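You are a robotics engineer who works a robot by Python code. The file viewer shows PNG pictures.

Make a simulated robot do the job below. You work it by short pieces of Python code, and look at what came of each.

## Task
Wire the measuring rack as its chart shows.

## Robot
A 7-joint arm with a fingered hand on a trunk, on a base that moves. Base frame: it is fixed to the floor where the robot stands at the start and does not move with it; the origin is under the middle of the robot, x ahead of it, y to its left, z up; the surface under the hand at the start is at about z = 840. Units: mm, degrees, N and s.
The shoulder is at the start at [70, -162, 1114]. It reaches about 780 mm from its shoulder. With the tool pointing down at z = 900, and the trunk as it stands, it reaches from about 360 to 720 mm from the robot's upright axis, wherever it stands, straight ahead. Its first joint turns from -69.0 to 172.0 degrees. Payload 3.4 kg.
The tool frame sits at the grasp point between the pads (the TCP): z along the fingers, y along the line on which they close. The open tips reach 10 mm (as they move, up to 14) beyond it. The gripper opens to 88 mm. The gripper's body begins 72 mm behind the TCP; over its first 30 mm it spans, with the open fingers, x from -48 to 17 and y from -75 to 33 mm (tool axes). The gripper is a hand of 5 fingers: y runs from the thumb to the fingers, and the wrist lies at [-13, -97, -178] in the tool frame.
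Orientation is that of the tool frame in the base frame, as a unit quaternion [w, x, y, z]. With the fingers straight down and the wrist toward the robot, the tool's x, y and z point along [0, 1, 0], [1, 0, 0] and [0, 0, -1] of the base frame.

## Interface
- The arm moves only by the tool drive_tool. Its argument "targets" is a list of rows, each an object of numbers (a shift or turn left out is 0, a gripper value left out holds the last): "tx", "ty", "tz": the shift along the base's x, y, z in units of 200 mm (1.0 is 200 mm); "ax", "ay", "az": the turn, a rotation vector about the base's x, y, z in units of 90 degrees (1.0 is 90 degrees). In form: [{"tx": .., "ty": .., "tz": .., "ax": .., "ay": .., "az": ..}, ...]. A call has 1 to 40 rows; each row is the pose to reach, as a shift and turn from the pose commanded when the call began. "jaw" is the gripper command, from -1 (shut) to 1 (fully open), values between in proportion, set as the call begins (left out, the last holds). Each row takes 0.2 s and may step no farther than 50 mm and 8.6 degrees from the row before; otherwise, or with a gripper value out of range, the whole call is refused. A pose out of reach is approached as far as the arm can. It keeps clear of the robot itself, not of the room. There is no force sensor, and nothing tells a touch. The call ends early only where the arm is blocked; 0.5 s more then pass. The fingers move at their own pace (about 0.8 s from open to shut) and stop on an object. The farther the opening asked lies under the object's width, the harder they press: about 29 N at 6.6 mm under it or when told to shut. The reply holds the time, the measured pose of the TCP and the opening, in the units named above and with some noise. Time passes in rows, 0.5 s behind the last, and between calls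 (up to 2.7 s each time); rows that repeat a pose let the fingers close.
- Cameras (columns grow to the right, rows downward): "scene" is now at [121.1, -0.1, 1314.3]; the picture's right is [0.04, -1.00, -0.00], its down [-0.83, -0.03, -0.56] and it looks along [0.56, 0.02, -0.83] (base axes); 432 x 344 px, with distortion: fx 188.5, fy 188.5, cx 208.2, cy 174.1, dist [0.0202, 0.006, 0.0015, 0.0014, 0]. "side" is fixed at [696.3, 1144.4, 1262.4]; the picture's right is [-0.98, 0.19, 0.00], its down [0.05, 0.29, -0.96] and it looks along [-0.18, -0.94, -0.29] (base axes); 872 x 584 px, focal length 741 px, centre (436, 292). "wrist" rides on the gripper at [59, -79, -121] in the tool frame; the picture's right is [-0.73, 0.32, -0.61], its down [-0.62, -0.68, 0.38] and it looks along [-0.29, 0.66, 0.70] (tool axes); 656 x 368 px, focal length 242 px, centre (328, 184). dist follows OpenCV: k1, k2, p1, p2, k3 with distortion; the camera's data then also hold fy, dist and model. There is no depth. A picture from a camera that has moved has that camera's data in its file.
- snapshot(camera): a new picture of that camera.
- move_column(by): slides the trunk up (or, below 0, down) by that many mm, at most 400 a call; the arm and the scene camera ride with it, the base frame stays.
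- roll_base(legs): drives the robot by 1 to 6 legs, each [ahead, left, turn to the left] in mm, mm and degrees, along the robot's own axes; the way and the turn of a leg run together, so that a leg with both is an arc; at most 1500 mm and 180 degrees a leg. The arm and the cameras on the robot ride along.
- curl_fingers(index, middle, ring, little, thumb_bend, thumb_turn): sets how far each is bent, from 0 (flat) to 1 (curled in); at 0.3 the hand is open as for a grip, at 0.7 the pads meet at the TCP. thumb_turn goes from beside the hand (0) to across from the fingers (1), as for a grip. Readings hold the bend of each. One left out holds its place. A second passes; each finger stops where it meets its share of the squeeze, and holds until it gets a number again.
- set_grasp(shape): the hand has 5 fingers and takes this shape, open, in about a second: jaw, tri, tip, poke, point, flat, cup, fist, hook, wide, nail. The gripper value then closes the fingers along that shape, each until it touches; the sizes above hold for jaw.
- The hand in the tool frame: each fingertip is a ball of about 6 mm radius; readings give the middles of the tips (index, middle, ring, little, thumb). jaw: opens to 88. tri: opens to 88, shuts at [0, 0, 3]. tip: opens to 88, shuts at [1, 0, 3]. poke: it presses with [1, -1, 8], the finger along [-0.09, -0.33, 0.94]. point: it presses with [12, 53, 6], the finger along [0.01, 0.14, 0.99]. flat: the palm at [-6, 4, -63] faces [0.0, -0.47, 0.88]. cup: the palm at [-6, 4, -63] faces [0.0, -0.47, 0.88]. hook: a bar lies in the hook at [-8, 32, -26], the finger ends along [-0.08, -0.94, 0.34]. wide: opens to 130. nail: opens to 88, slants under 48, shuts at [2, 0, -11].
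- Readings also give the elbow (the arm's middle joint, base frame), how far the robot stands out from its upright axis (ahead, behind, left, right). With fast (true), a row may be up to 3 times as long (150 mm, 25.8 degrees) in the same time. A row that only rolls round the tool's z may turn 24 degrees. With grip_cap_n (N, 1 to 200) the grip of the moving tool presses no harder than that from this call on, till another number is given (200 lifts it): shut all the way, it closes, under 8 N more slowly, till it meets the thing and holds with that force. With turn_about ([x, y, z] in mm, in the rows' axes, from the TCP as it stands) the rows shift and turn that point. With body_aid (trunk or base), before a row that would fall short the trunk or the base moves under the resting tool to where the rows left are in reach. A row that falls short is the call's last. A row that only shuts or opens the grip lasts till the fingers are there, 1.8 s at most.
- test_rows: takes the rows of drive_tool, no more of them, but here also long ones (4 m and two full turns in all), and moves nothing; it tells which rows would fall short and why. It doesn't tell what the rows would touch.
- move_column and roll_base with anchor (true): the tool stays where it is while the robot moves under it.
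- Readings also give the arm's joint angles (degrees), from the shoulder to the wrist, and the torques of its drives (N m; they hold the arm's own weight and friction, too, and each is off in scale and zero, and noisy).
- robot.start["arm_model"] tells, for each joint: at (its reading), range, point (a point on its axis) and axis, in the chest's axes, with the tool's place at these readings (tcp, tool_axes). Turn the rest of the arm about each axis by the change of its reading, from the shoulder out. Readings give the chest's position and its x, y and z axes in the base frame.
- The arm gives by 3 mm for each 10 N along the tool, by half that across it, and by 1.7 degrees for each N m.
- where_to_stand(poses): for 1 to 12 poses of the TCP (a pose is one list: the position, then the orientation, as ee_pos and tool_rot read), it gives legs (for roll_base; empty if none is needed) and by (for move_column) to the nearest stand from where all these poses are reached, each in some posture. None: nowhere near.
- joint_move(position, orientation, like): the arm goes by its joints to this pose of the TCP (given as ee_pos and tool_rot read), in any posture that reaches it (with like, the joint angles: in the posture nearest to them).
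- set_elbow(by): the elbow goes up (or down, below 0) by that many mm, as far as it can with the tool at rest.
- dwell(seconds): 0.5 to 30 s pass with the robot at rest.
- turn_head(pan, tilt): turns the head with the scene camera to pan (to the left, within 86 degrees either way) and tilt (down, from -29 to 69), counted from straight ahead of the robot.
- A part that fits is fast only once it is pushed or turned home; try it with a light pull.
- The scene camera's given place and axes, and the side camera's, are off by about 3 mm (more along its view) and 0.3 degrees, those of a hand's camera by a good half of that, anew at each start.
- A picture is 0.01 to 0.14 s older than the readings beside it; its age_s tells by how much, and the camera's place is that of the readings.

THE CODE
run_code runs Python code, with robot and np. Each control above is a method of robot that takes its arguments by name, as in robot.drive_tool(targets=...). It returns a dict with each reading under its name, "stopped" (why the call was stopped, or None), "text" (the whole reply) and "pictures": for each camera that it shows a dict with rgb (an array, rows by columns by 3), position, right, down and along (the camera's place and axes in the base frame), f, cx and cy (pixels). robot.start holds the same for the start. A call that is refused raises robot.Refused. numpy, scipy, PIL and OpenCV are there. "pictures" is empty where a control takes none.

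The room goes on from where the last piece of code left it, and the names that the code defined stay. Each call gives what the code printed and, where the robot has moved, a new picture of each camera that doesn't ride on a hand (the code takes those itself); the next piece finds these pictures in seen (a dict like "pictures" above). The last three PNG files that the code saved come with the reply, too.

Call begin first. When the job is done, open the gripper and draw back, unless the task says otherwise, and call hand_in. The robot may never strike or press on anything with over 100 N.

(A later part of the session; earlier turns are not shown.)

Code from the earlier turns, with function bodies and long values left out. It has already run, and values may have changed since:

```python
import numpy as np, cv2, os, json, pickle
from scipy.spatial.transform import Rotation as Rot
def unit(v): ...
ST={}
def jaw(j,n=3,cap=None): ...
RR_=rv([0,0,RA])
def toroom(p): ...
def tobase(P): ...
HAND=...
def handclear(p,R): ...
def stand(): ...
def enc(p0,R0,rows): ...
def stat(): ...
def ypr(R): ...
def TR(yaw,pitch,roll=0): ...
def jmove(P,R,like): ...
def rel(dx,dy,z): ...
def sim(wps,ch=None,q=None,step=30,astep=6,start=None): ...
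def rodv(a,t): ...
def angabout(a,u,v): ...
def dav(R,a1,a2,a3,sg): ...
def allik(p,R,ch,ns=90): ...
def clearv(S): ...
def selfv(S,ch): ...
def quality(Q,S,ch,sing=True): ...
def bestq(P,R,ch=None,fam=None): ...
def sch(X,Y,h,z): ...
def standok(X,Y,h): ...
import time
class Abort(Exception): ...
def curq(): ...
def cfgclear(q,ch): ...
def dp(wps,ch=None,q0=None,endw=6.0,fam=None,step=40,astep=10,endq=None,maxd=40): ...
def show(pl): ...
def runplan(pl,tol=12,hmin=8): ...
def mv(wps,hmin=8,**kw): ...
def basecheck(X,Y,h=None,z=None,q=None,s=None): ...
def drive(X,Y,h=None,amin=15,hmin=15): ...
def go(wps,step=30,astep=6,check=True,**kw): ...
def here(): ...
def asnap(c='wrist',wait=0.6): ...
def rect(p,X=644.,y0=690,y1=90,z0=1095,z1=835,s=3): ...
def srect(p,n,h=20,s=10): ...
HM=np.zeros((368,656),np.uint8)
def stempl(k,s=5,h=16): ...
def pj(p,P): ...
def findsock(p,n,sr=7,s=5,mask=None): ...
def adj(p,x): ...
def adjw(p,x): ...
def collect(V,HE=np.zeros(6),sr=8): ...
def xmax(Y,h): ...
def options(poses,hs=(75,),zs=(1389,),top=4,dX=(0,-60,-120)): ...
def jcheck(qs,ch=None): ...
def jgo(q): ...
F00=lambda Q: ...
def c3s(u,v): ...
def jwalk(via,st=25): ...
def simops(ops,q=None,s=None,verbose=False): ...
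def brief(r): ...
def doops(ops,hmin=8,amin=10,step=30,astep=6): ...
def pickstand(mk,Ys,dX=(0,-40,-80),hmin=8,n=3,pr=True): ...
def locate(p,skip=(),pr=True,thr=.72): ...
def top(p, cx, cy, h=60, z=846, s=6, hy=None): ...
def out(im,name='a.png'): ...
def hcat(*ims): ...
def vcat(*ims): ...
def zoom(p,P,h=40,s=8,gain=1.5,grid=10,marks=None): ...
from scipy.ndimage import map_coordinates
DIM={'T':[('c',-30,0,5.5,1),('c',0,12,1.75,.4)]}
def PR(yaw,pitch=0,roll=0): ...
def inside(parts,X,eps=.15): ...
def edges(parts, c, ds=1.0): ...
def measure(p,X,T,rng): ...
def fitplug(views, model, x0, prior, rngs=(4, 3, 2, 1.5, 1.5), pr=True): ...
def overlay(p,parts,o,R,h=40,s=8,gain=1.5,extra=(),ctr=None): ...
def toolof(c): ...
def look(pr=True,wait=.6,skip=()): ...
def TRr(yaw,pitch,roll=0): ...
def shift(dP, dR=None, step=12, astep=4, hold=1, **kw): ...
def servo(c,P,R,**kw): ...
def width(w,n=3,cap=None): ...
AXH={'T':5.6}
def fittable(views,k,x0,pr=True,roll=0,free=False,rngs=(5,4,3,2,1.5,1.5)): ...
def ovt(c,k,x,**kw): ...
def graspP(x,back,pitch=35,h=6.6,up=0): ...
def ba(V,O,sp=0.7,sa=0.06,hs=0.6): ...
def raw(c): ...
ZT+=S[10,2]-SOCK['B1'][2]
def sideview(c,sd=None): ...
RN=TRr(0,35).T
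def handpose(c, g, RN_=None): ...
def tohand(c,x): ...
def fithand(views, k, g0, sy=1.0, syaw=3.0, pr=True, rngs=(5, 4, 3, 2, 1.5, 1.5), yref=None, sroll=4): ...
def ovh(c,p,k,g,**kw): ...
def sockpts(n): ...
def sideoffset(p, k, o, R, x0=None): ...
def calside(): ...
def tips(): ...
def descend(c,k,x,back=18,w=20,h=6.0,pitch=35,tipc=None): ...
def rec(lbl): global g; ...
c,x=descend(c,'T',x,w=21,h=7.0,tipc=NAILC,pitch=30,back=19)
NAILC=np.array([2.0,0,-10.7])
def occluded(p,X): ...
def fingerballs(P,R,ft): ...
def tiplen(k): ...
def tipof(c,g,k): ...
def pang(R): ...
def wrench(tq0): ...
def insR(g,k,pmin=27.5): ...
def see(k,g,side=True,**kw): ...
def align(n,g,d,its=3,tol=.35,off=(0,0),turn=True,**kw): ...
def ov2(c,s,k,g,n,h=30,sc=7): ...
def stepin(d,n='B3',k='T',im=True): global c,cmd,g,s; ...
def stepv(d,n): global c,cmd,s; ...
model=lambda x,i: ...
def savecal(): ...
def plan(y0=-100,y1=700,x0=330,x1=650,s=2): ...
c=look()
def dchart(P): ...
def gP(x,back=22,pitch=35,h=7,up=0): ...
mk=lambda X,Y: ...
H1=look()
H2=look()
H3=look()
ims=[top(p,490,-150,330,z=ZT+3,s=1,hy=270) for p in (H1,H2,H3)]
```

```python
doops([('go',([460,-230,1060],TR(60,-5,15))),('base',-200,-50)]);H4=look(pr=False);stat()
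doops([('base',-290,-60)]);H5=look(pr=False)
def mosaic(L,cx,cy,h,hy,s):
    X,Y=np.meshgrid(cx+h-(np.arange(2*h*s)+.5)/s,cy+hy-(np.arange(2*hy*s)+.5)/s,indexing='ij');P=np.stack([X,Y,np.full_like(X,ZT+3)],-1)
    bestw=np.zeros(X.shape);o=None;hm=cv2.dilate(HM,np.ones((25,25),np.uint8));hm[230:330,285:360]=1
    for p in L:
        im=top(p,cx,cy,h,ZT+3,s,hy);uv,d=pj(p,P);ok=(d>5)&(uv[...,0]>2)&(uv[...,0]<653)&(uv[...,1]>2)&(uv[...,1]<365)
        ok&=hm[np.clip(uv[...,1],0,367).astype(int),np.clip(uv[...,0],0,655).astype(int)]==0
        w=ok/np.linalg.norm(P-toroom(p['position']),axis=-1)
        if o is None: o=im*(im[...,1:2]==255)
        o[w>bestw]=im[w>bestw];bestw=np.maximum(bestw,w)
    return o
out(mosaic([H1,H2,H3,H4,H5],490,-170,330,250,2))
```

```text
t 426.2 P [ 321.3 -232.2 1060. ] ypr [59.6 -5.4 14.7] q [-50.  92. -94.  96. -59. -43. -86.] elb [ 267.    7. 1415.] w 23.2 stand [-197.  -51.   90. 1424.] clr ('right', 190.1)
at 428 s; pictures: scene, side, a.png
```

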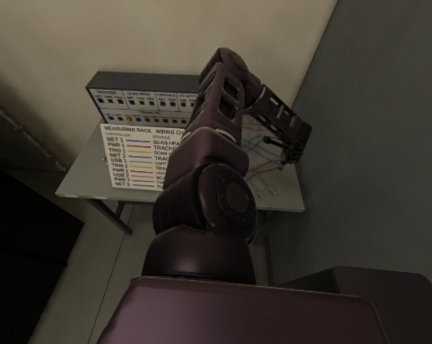

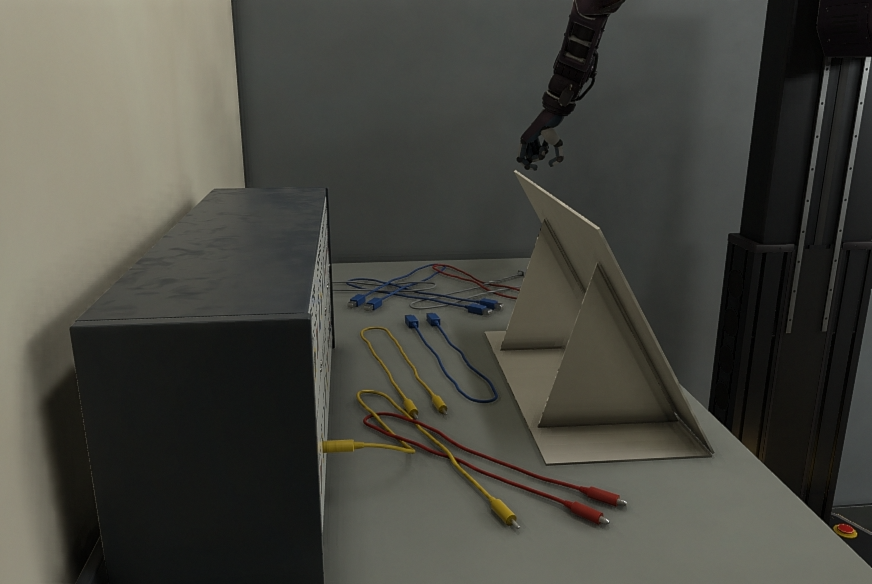

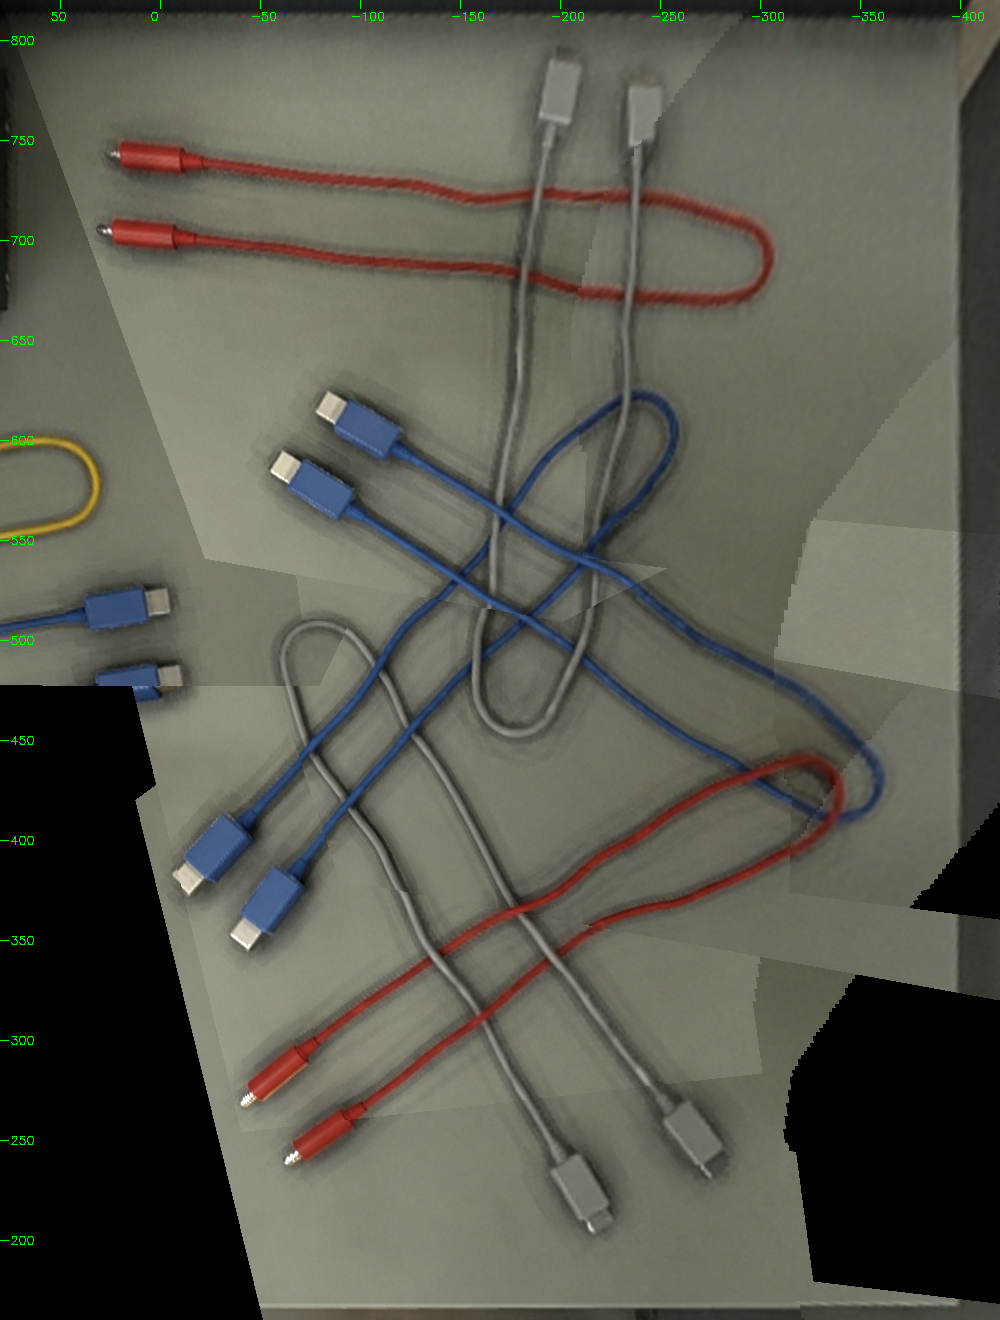

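```python
lib=r'''
def colmap(p,k):
    f=cv2.GaussianBlur(p['rgb'].astype(np.float32),(0,0),.7);s=f.sum(-1)+12;r,g,b=[f[...,i]/s for i in range(3)]
    if k=='T': return np.clip(((r+g)/2-b-.05)/.15,0,1)*np.clip((g-.26)/.05,0,1)
    if k=='P': return np.clip((r-g-.05)/.15,0,1)
    if k=='N': return np.clip((b-r-.03)/.15,0,1)
    return np.clip((b-g+.025)/.02,0,1)*np.clip(1-np.abs(b-r)/.06,0,1)
def coarse(c,k,x0,rad=12,ya=16):
    M=colmap(c,k);pt=DIM[k][0];L=-pt[1];w=pt[3];z=ZT+AXH[k]+(pt[4]*.5 if pt[0]=='b' else 0)
    ins=np.array([(a,b) for a in np.linspace(-L+1.5,-1.5,8) for b in np.linspace(-w+1.5,w-1.5,4)])
    e=w+3.5;ou=np.array([(a,b) for a in np.linspace(-L-2,0,8) for b in(-e,e)]+[(3,b) for b in np.linspace(-w,w,6)]*2)
    best=(-9,);G=np.array([(a,b) for a in np.arange(-rad,rad+.1,1.5) for b in np.arange(-rad,rad+.1,1.5)])+np.array(x0[:2])
    for yw in x0[2]+np.arange(-ya,ya+.1,4):
        R=PR(yw)[:2,:2];v=[]
        for S in(ins,ou):
            P=G[:,None]+((S+[L/2,0])@R.T-PR(x0[2])[:2,0]*L/2)[None];uv=pj(c,np.concatenate([P,np.full(P.shape[:2]+(1,),z)],-1))[0]
            v.append(map_coordinates(M,[uv[...,1],uv[...,0]],order=1,mode='nearest').mean(1))
        sc=v[0]-v[1];i=sc.argmax()
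        if sc[i]>best[0]: best=(sc[i],np.r_[G[i]+(R[:,0]-PR(x0[2])[:2,0])*L/2,yw])
    return best[1],round(float(best[0]),2)
def hoverP(x,back=22,pitch=35,up=38,behind=14,side=10):
    P,R=gP(x,back+behind,pitch,up=up);return P-PR(x[2])[:,1]*side,R
def gP(x,back=22,pitch=35,h=7,up=0):
    R=TRr(x[2],pitch);g=np.array([x[0],x[1],ZT+h+up])-PR(x[2])[:,0]*back;return g-R@NAILC,RR_@R
def find(k,x0,c=None,**kw):
    c=c or look(pr=False);x1,sc=coarse(c,k,x0,**kw);x=fittable(c,k,x1,pr=False,rngs=(3,2,1.5,1.5));print('found',x.round(1),'score',sc);return c,x
GW={'T':21,'P':22,'N':28,'U':28};BACK={'T':22,'P':22,'N':20,'U':19}
def grab(c,k,x,back=None,pitch=35,h=7.0,w=None,cap=10,lift=25,dy=0):
    back=back or BACK[k];width(w or GW[k],3,cap=200);tc=NAILC+[0,-1.0+dy,0]
    def gp(up):
        R=TRr(x[3],pitch);g=x[:3]-PR(x[3])[:,0]*back;g[2]=ZT+h+up;return g-R@tc,R
    servo(c,*gp(16));c=look(pr=False,wait=.5)
    servo(c,*gp(2.5),step=6);c=look(pr=False,wait=.5);tq=np.array(ST['joint torques'])
    x1=fittable(c,k,x[[0,1,3]],pr=False,roll=x[5],rngs=(2.5,2,1.5))
    if np.linalg.norm(x1[:2]-x[:2])<3: x=np.r_[x1[:3],x[3:]]
    servo(c,*gp(0));c0=look(pr=False,wait=.5);print('down err',(gp(0)[0]-c0['P']).round(1),'F',wrench(tq).round(1))
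    jaw(-1,6,cap=5)
    if cap>5: jaw(-1,2,cap=cap)
    c1=look(pr=False,wait=0);g=tohand(c1,x);g[1]=(ST['fingertips'][0][1]+ST['fingertips'][4][1])/2-.5
    if lift: shift([0,0,lift],step=6)
    c=look(pr=False,wait=.5);g=fithand([(c,c)],k,g,sy=.7,syaw=1.5,pr=False,rngs=(4,3,2,1.5),sroll=1.5);print('hold',g.round(1),tips())
    return c,g,hcat(ovt(c0,k,x,h=35,s=5),ovh(c,c,k,g,h=35,s=5))
def putdown(g,k,x,pitch=None,w=None,up=25):
    # x: front centre and heading on the table
    R=PR(x[2])@(RN@PR(g[3],0,0)).T
    R=PR(x[2]-g[3])@TRr(0,pitch or max(25,35-g[4]));P=np.array([x[0],x[1],ZT+AXH[k]+1.0])-R@g[:3]
    return P,RR_@R
def letgo(k,up=28): width(GW[k]+1,5);shift([0,0,up],step=8)
'''
open('lib20.py','w').write(lib); exec(lib)
x0=[504,352,100]
doops([('go',([290,-230,1150],TR(65,10,0))),('base',-30,-20),('go',([570,-50,1000],TR(75,25)))])
mk=lambda X,Y:[('base',X,Y),('go',([540,Y+100,930],TR(90,35)),hoverP(x0),gP(x0))]
X,Y=pickstand(mk,range(100,360,30),hmin=-5,dX=(0,))
doops([('base',X,Y),('go',([540,Y+100,930],TR(90,35)),hoverP(x0))]);stat()
c,x=find('T',x0);out(ovt(c,'T',x,h=60,s=5))
```

```text
14.1 30 100 {'ok': True, 'mm': 16, 'arm': 12, 'hand': -4, 'leg': 198, 'q': array([  -6.,   55.,  -71.,   63.,  -46.,  -46., -147.]), 'me': 25, 's': array([  30.,  100.,   90., 1430.])}
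Traceback (most recent call last):
  File "code65", line 56, in <module>
    doops([('base',X,Y),('go',([540,Y+100,930],TR(90,35)),hoverP(x0))]);stat()
    ~~~~~^^^^^^^^^^^^^^^^^^^^^^^^^^^^^^^^^^^^^^^^^^^^^^^^^^^^^^^^^^^^^^
Abort: op 0 {'ok': True, 'mm': 16, 'arm': 32, 'hand': 4, 'leg': 198, 'q': array([  -9.,   64.,  -71.,   74.,  -43.,  -49., -148.]), 'me': 24, 's': array([  30.,  100.,   90., 1430.])}
at 435 s; pictures: scene, side
```

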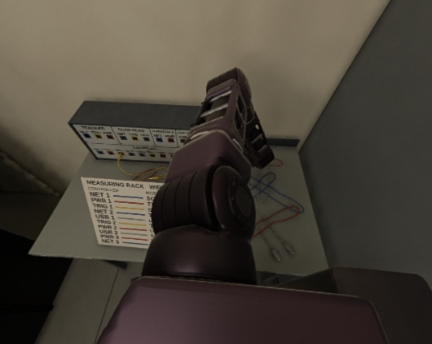

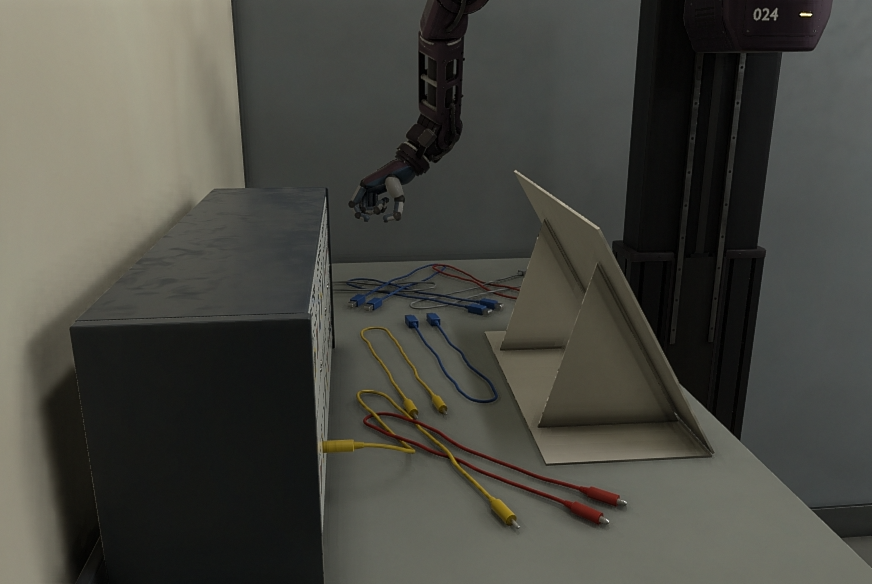

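```python
lib=r'''
from scipy.spatial.transform import Slerp
def mixR(Ra,Rb,t): return Rot.from_rotvec(Rot.from_matrix(Rb@Ra.T).as_rotvec()*t).as_matrix()@Ra
def xmax(Y,h):
    for X in range(40,-140,-10):
        if standok(X,Y,h): return X
def endstands(fin,zs,dX,n=7,fam=None):
    L=[];s=stand();Yt=int(fin[-1][0][1])
    for z in zs:
        for Y in range(Yt-380,Yt+330,35):
            X0=xmax(Y,90)
            if X0 is None: continue
            for a in dX:
                ch=sch(X0+a,Y,90,z);sc=min(bestq(P,R,ch,fam=fam or F00)[0] for P,R in (fin[0],fin[-1]))
                if sc>3: L.append((min(sc,32)-abs(z-s[3])/60-abs(Y-s[1])/150+a/100,X0+a,Y,z))
    L.sort(reverse=True);out=[]
    for l in L:
        if all(abs(l[1]-o[1])+abs(l[2]-o[2])+abs(l[3]-o[3])>60 for o in out): out.append(l)
        if len(out)>=n: break
    return out
def travel(wps,fin=(),hold=False,zs=(1330,1380,1425),dX=(0,-50,-110),hmin=8,run=True,n=7,fam=None):
    # wps: free waypoints (the first at transit height); fin: poses that must be in reach afterwards
    s=stand();P0,R0=here();res=[];wps=list(wps);fin=list(fin);Pw,Rw=wps[0]
    for _,X,Y,z in endstands(wps[-1:]+fin,zs,dX,n,fam):
        if abs(z-s[3])<25: z=s[3]
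        Xm=min(X,s[0],*[xmax(y,90) or 40 for y in np.linspace(s[1],Y,8)]) if max(Y,s[1])>480 or min(Y,s[1])<-100 else X
        dY=Y-s[1];dT=Pw[1]-P0[1]
        for mode in 'ABCD':
            pre=[('acol',z)] if z!=s[3] else []
            if abs(Xm-s[0])>8: pre+=[('anchor',Xm,s[1])]
            post=[('anchor',X,Y)] if abs(X-Xm)>8 else []
            if mode=='A': ops=pre+[('base',Xm,Y)]+post+[('go',*wps)]
            elif mode=='B': ops=pre+[('go',(np.array(Pw)-[0,dY,0],Rw)),('base',Xm,Y)]+post+[('go',*wps)]
            elif mode=='C':
                a=dY-dT;ops=pre+[('anchor',Xm,s[1]+a/2),('go',([(P0[0]+Pw[0])/2,P0[1],(P0[2]+Pw[2])/2],mixR(R0,Rw,.5))),('base',Xm,s[1]+a/2+dT),('anchor',X,Y),('go',*wps)]
                if not standok(Xm,s[1]+a/2,90) or not standok(Xm,s[1]+a/2+dT,90): continue
            else: ops=[('go',([(P0[0]+Pw[0])/2,(P0[1]+Pw[1])/2,max(P0[2],Pw[2])],mixR(R0,Rw,.5)))]+pre+[('anchor',Xm,Y)]+post+[('go',*wps)]
            r=simops(ops)
            if not r['ok'] or r['hand']<hmin or r['leg']<35 or r['arm']<12: continue
            r2=simops([('go',*fin)],q=r['q'],s=r['s']) if fin else r
            if not r2['ok'] or r2['arm']<10: continue
            ty=r['trace'][:,1];lo=min([P0[1]]+[w[0][1] for w in wps]);hi=max([P0[1]]+[w[0][1] for w in wps]);ex=max(0,lo-ty.min(),ty.max()-hi)
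            sc=min(r['mm']+8,r['arm']/1.5,r2['arm']/1.3,r2['mm']+3,24)+.3*min(r2['me'],abs(r2['q'][5]),30)-abs(dY)/200-len(ops)*.5-(ex/6 if hold else 0)
            res.append((sc,mode,ops,r,r2,ex))
    if not res: raise Abort('no travel')
    res.sort(key=lambda a:-a[0]);sc,mode,ops,r,r2,ex=res[0]
    print('travel',mode,r['s'],'mm',r['mm'],r2['mm'],'arm',r['arm'],r2['arm'],'hand',r['hand'],'ex',round(ex),'q',r2['q'])
    if run: doops(ops,hmin=hmin-3,**(dict(step=20,astep=5) if hold else {}))
    return ops
'''
open('lib21.py','w').write(lib); exec(lib)
t0=time.time()
doops([('go',([540,-50,1000],TR(75,25)))])
travel([([530,290,940],TR(95,35)),hoverP(x0)],[gP(x0)]);stat();print(time.time()-t0)
c,x=find('T',x0);out(ovt(c,'T',x,h=60,s=5))
```

```text
travel A [  40.   94.   90. 1330.] mm 1 19 arm 18 39 hand 34 ex 1 q [  18.   76. -104.   96.  -32.  -62. -150.]
STOPPED: stopped in leg 1: the robot was blocked (the scanner: something stands in the base's way); the commanded pose is now the measured one
t 442.1 P [ 538.2  -52.1 1000.2] ypr [75.1 25.4 -0.1] q [ -42.   94.  -88.  118.  -36.  -82. -114.] elb [ 498.   51. 1349.] w 23.2 stand [  31.  -20.   90. 1355.] clr ('chart', 135.4)
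Traceback (most recent call last):
  File "code66", line 55, in <module>
    travel([([530,290,940],TR(95,35)),hoverP(x0)],[gP(x0)]);stat();print(time.time()-t0)
    ~~~~~~^^^^^^^^^^^^^^^^^^^^^^^^^^^^^^^^^^^^^^^^^^^^^^^^^
Abort: base short t: 442.1
ee_pos: [533.1, -90.4, 1000.2]
tool_rot: [-0.127, 0.794, 0.566, 0.179]
grip_width: 23.2
shape: nail
bend: [0.71, 0.93, 0.95, 0.96, 0.5, 1.0]
fingertips: [[1.3, 18.3, -10.8], [-7.7, -3.8, -39.
at 442 s; pictures: scene, side
```

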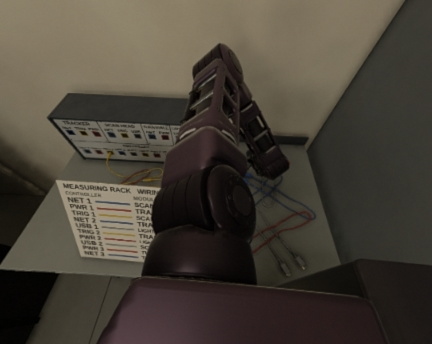

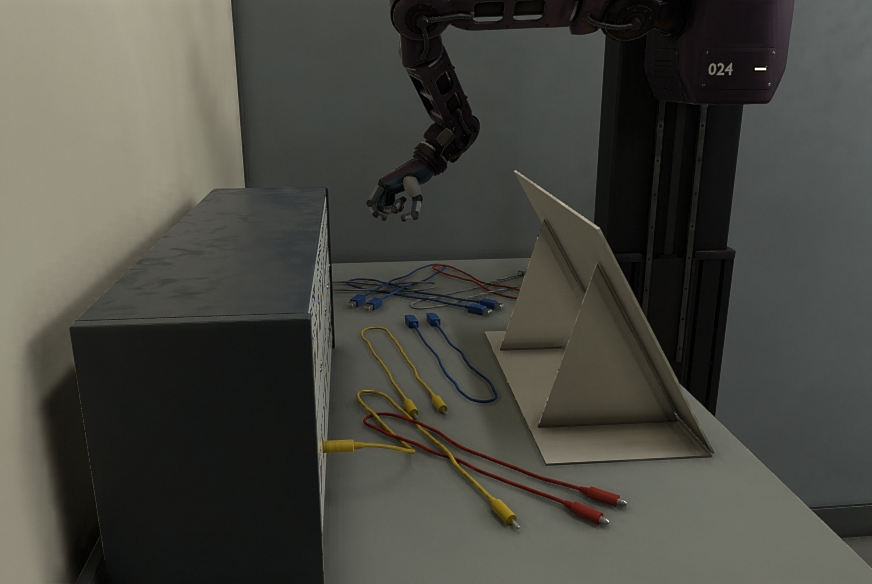

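```python
lib=open('lib21.py').read().replace("range(40,-140,-10)","range(25,-140,-10)").replace("or 40 for","or 25 for").replace("or r['arm']<12: continue","or r['arm']<12 or r['mm']<min(3,margin(curq()).min()): continue").replace("min(r['mm']+8,","min(r['mm']*2+2,")
open('lib21.py','w').write(lib); exec(lib)
go([([550,20,960],TR(80,25))]);stat()
travel([([530,290,940],TR(95,35)),hoverP(x0)],[gP(x0)]);stat()
c,x=find('T',x0);out(ovt(c,'T',x,h=60,s=5))
```

```text
t 443.2 P [550.3  24.2 961.2] ypr [79.9 25.1 -0.1] q [ -35.   96.  -78.  115.  -30.  -71. -127.] elb [ 497.   57. 1353.] w 23.2 stand [  31.  -20.   90. 1355.] clr ('chart', 86.3)
travel B [  25.  164.   90. 1355.] mm 9 22 arm 31 32 hand 34 ex 0 q [ -21.   71.  -67.   87.  -46.  -58. -145.]
t 448.0 P [519.2 323.8 872.3] ypr [100.   35.1  -0.3] q [ -24.   79.  -68.   94.  -45.  -62. -142.] elb [ 480.  204. 1269.] w 23.2 stand [  26.  160.   90. 1354.] clr ('chart', 39.6)
found [504.3 352.6 844.9  99.8  -0.    0. ] score 0.94
at 449 s; pictures: scene, side, a.png
```

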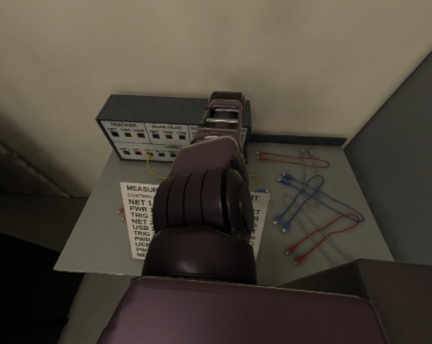

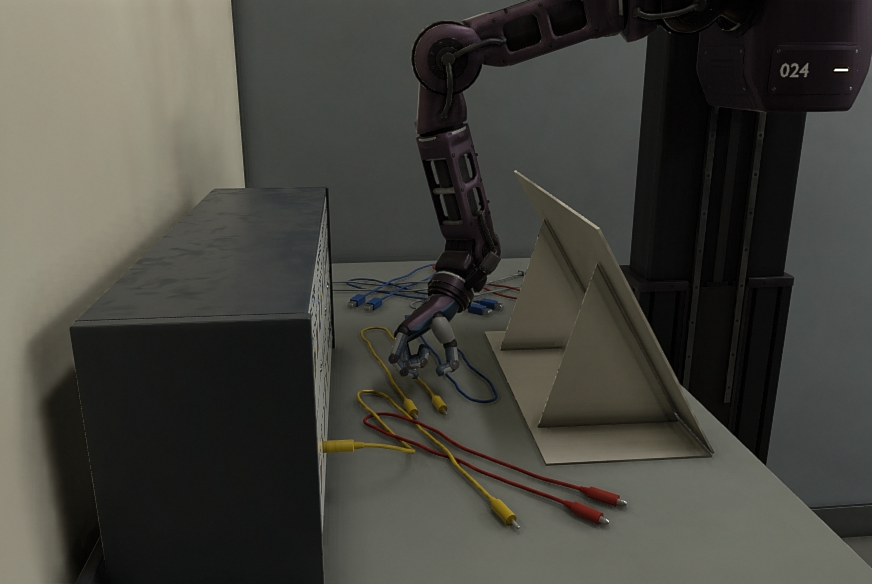

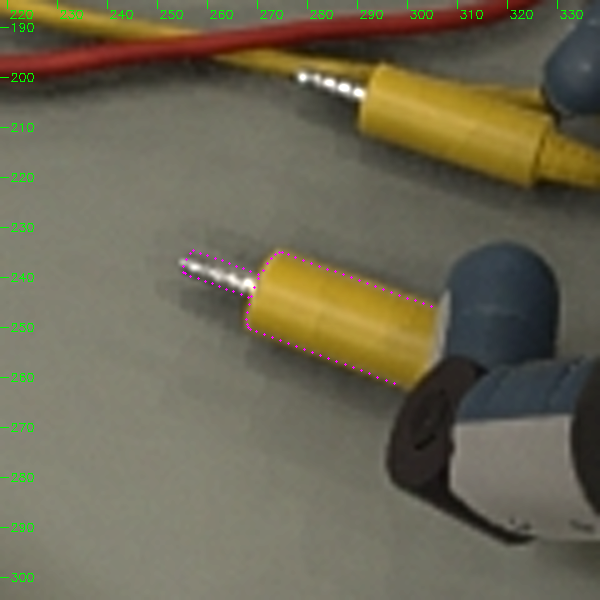

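```python
c,g,im=grab(c,'T',x,back=24,w=18)
xp=[540,715,90];P,R=putdown(g,'T',xp)
travel([(P+[0,0,45],R)],[(P,R)],hold=True);stat();print(tips())
go([(P+[0,0,8],R)]);c=look(pr=False);servo(c,P,RR_.T@R,step=4);letgo('T')
doops([('go',([550,660,960],TR(70,25)))])
out(vcat(im,plan(-50,760,330,650,2)))
```

```text
down err [-0.2  0.1 -0.7] F [ 0.2 -0.1 -0.6]
hold [21.1 -3.1  5.1  4.5 -0.2  0.1] (5.7, [5.0, 7.1, -9.9], [1.5, -12.3, -12.0])
travel A [  -5.  524.   90. 1354.] mm 24 26 arm 25 58 hand 24 ex 2 q [ -19.   72.  -65.   81.  -33.  -53. -142.]
t 463.3 P [541.8 695.1 881.3] ypr [85.6 34.8  0.1] q [ -22.   81.  -66.   93.  -30.  -57. -140.] elb [ 453.  580. 1282.] w 5.8 stand [  -5.  525.   90. 1355.] clr ('chart', 68.3)
(5.8, [5.0, 7.1, -9.9], [1.5, -12.3, -12.0])
at 471 s; pictures: scene, side, a.png
```

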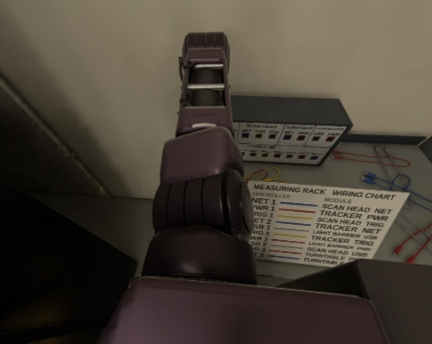

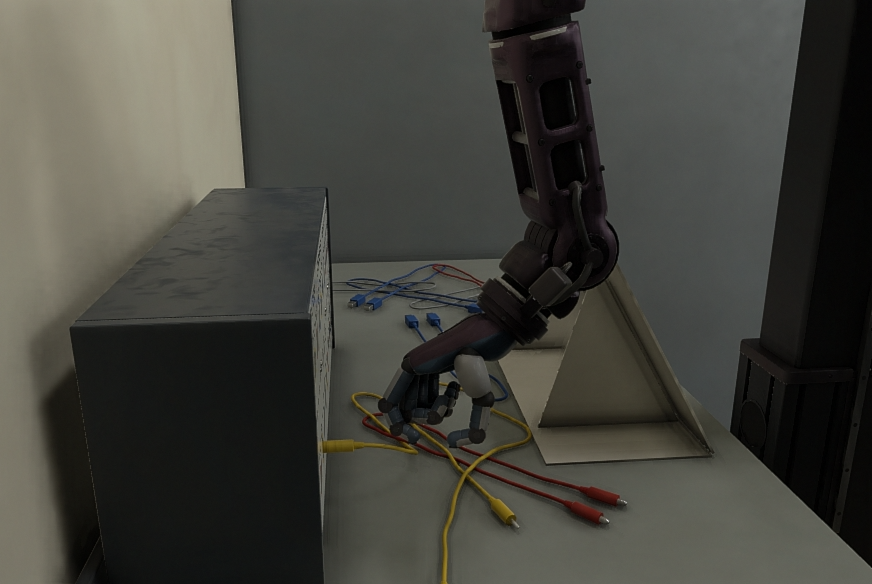

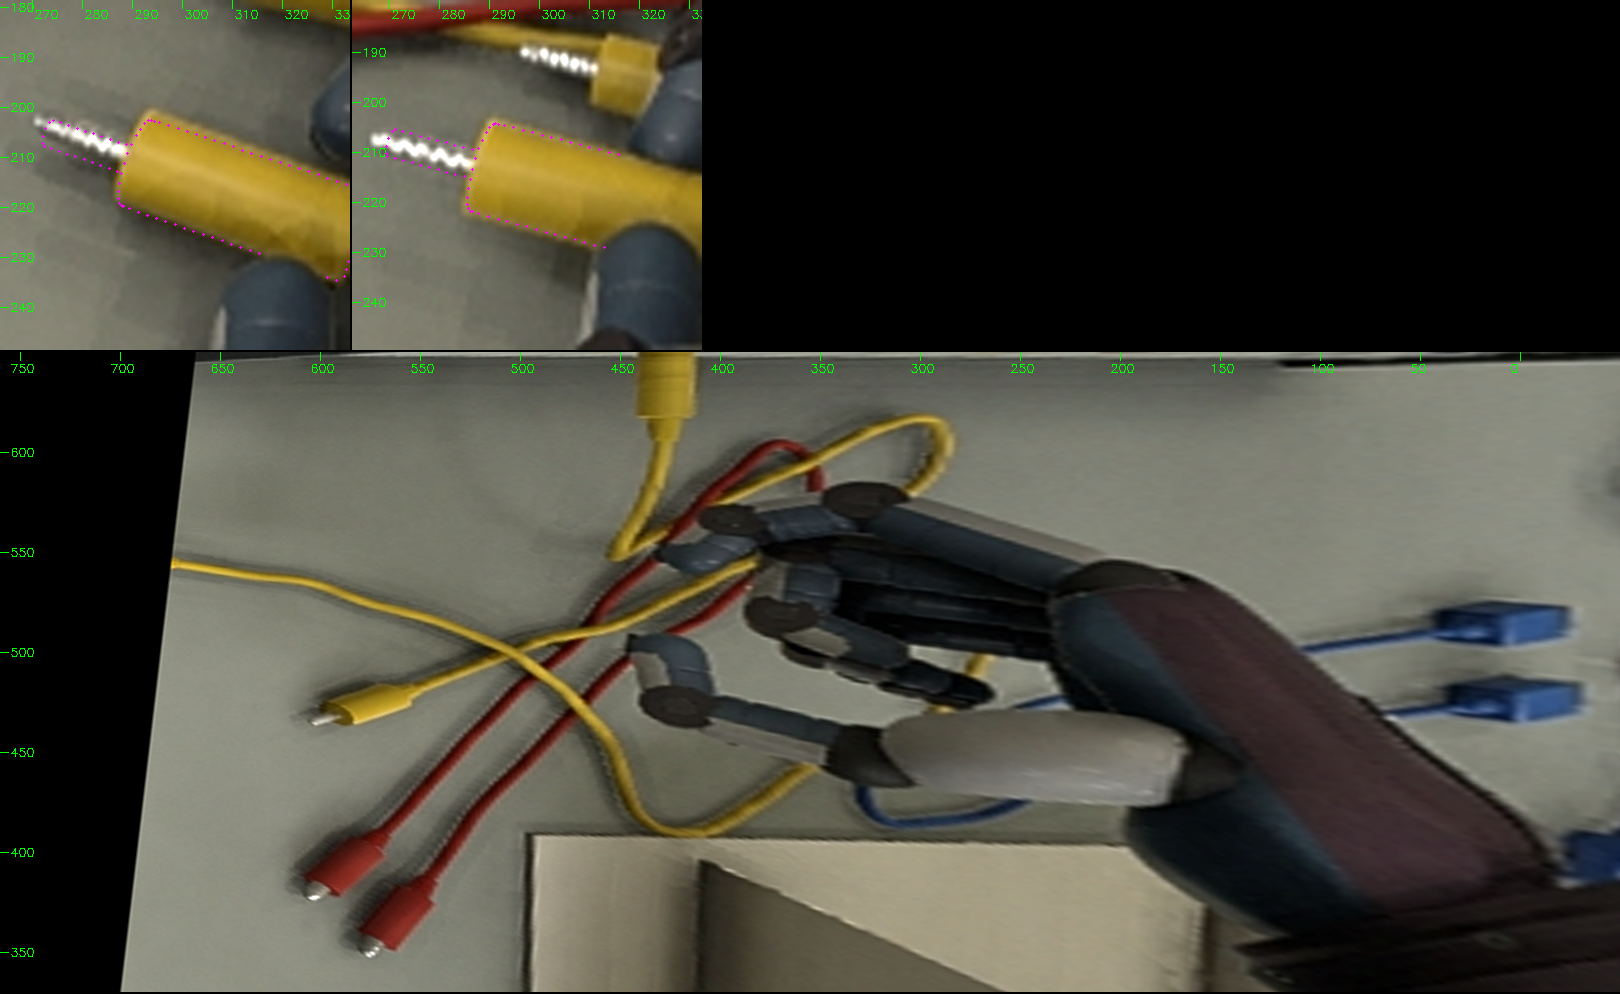

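```python
doops([('go',([570,560,1110],TR(50,15)))]);stat()
out(plan(-50,700,330,650,2))
```

```text
t 472.5 P [ 567.9  561.6 1108.2] ypr [50.3 15.   0.1] q [ -22.  131.  -87.  127.   -3.  -32. -124.] elb [ 406.  664. 1523.] w 21.7 stand [  -5.  525.   90. 1355.] clr ('chart', 163.3)
at 473 s; pictures: scene, side, a.png
```

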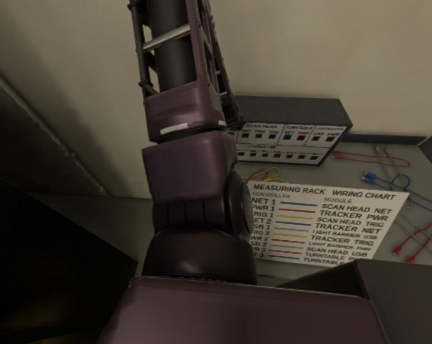

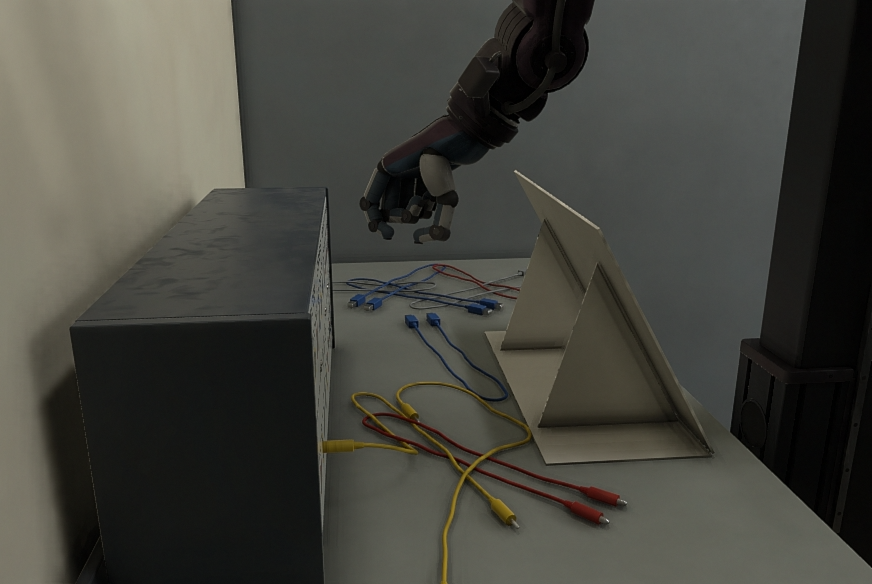

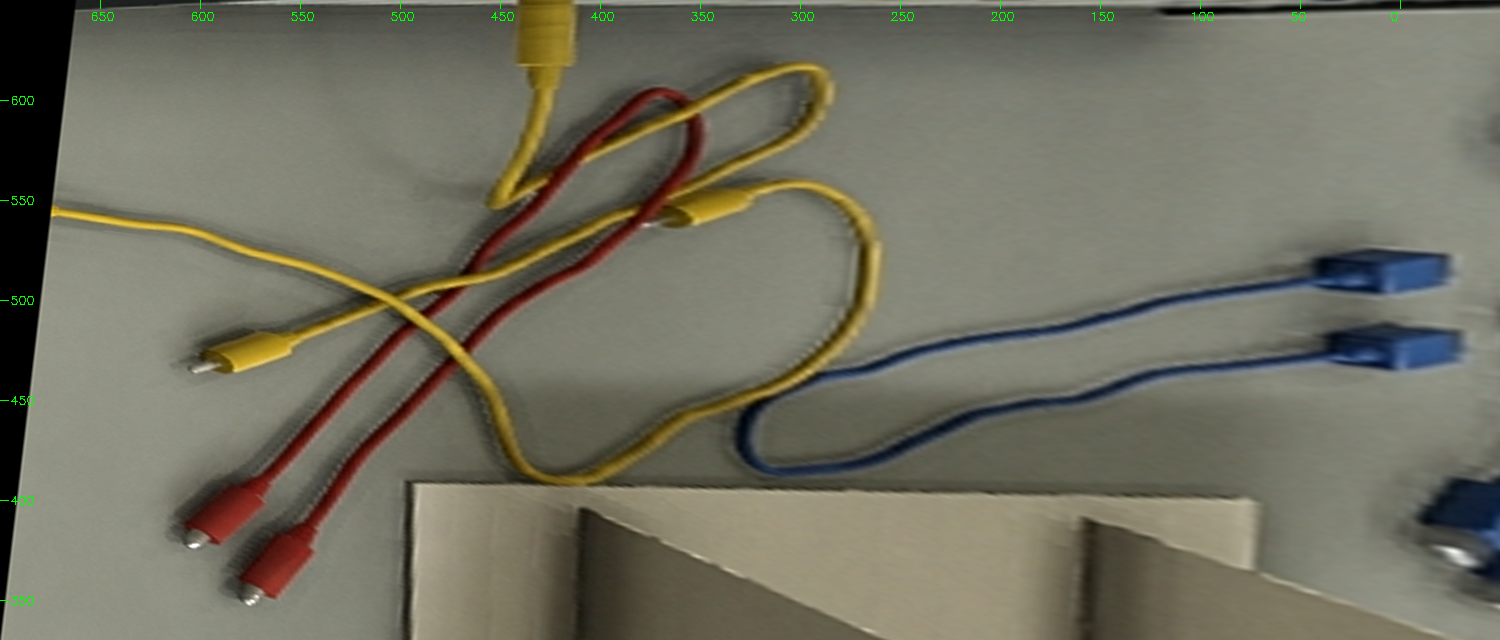

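```python
x0=[540,368,104]
doops([('go',([550,560,980],TR(70,25)))])
travel([([560,330,940],TR(95,35)),hoverP(x0,up=45,behind=35,side=25)],[gP(x0)]);stat()
c,x=find('T',x0);out(top(c,555,340,60,z=ZT+2,s=6,hy=80))
```

```text
travel B [  25.  111.   90. 1355.] mm 19 28 arm 33 56 hand 17 ex 186 q [  -4.   72.  -77.   77.  -46.  -46. -144.]
t 481.6 P [576.4 324.5 884.1] ypr [103.8  35.    0.2] q [  -8.   82.  -77.   84.  -50.  -46. -137.] elb [ 486.  172. 1285.] w 21.7 stand [  25.  110.   89. 1354.] clr ('chart', 84.2)
found [540.4 377.5 844.9 106.6  -0.    0. ] score 0.88
at 482 s; pictures: scene, side, a.png
```

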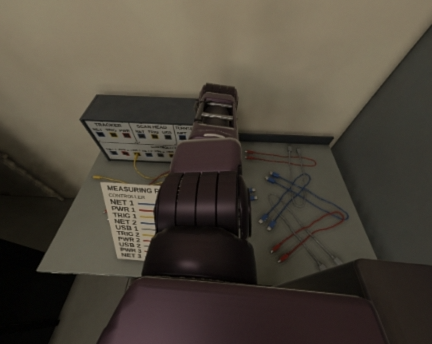

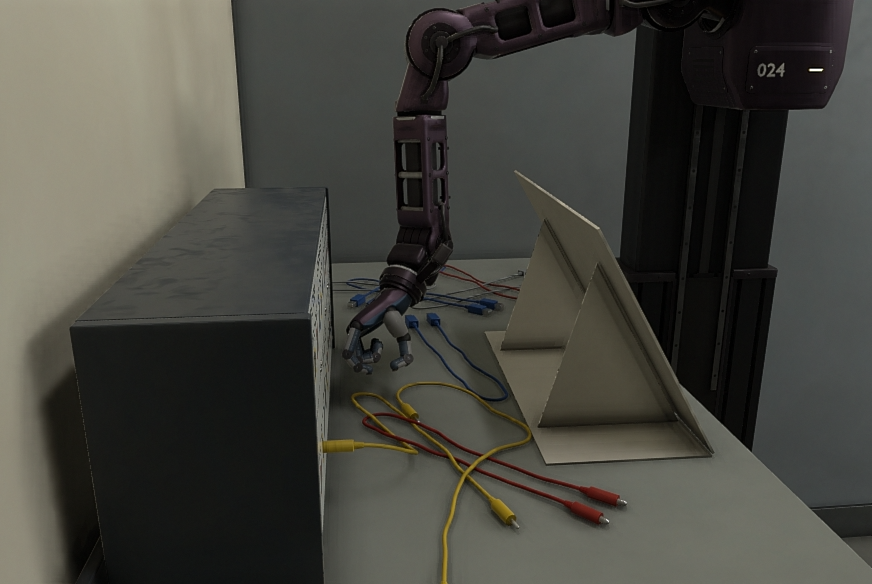

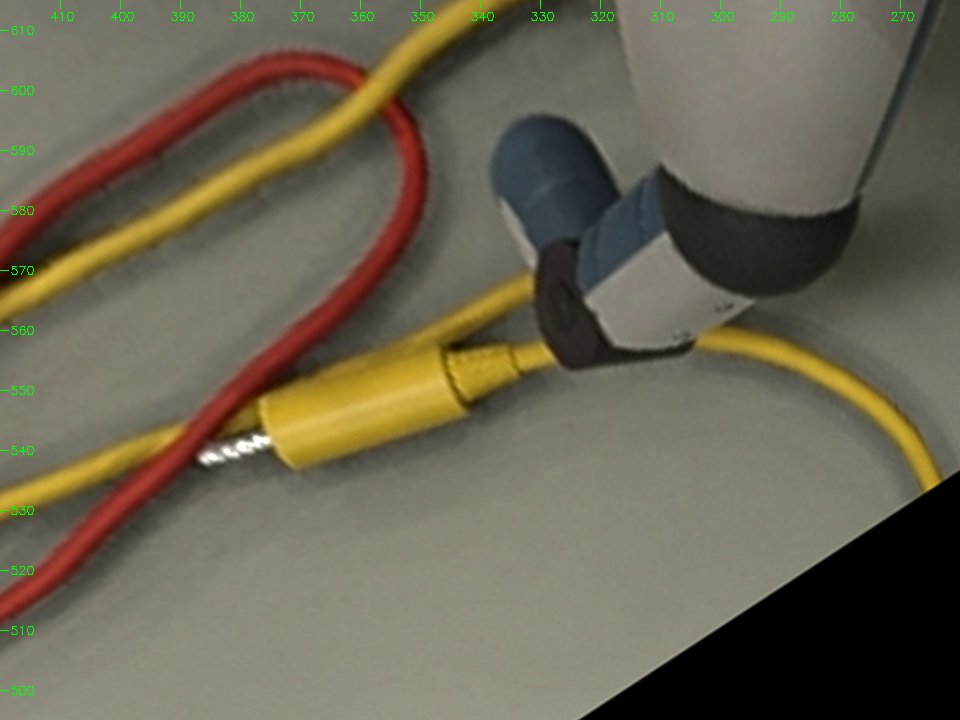

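```python
lib=r'''
def pressdrag(c,k,x,d,back=16,w=5,hh=None,pitch=30,F=3.0):
    width(w,4,cap=200);hh=hh or 2*AXH[k]+7.5;tc=NAILC+[0,-1,0]
    def gp(up):
        R=TRr(x[3],pitch);g=x[:3]-PR(x[3])[:,0]*back;g[2]=ZT+hh+up;return g-R@tc,R
    servo(c,*gp(12));c=look(pr=False);servo(c,*gp(1.5),step=4);c=look(pr=False);tq=np.array(ST['joint torques'])
    for i in range(7):
        shift([0,0,-1]);f=wrench(tq)
        if f[2]<-F: break
    c1=look(pr=False);print('press',i,f.round(1),(c1['P']-gp(0)[0]).round(1))
    shift([d[0],d[1],0],step=4);c2=look(pr=False);print(wrench(tq).round(1));shift([0,0,25],step=6)
    return hcat(zoom(c1,x[:3],40,4),zoom(c2,x[:3]+[d[0],d[1],0],40,4))
'''
open('lib22.py','w').write(lib); exec(lib)
im=pressdrag(c,'T',x,[-8,-55])
width(21);x0=[533,322,104];go([hoverP(x0,up=45,behind=25,side=20)])
c,x=find('T',x0,rad=20);out(hcat(im,top(c,545,320,50,z=ZT+2,s=5,hy=70)))
```

```text
press 4 [-0.2  0.1 -4.4] [-1.2  1.  -3.5]
[-0.8 -2.   0.1]
found [550.9 320.  844.9 115.5   0.    0. ] score 0.41
at 501 s; pictures: scene, side, a.png
```

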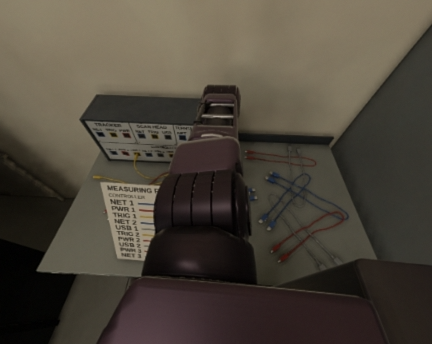

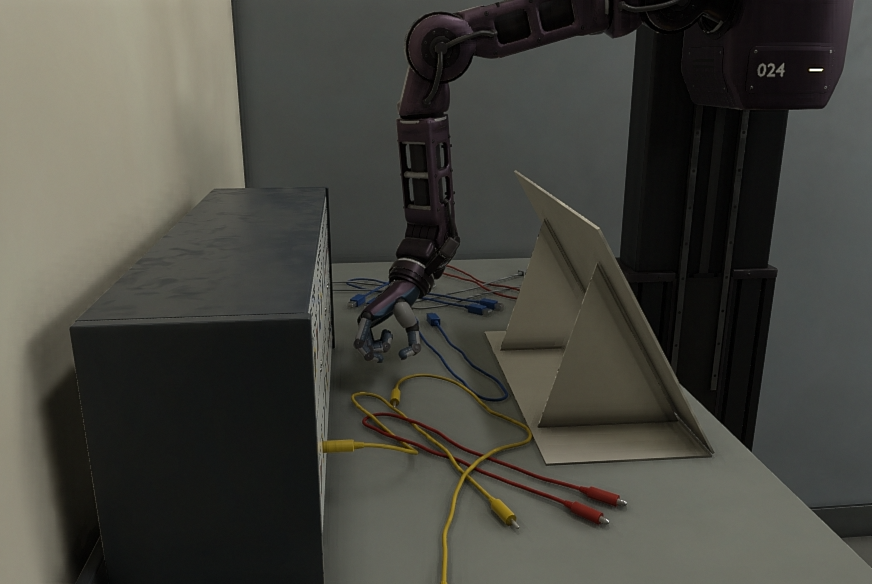

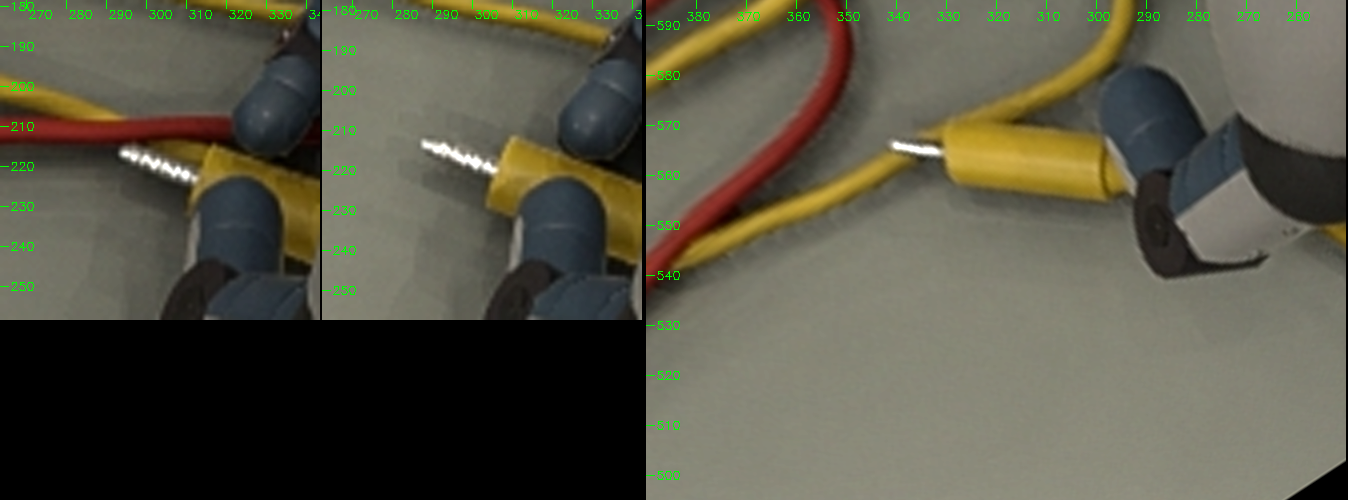

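```python
c,x=find('T',[561,331,84],c=c,rad=6)
go([hoverP(x[[0,1,3]],up=30,behind=10,side=5)]);c,x=find('T',x[[0,1,3]],rad=4,ya=8)
c,g,im=grab(c,'T',x,back=23,w=18,dy=.5,lift=15)
s=sideview(c);out(hcat(im,ovh(c,s,'T',g,h=35,s=5)))
```

```text
found [563.2 326.1 844.9  83.1   0.    0. ] score 0.81
found [563.5 326.  844.9  82.8  -0.    0. ] score 0.64
down err [ 0.2 -0.2 -1.3] F [-0.2  0.1 -3.2]
hold [19.2 -3.3  3.7  1.4 -2.4  0.1] (5.8, [3.5, 7.1, -10.2], [1.8, -12.2, -12.2])
at 512 s; pictures: scene, side, a.png
```

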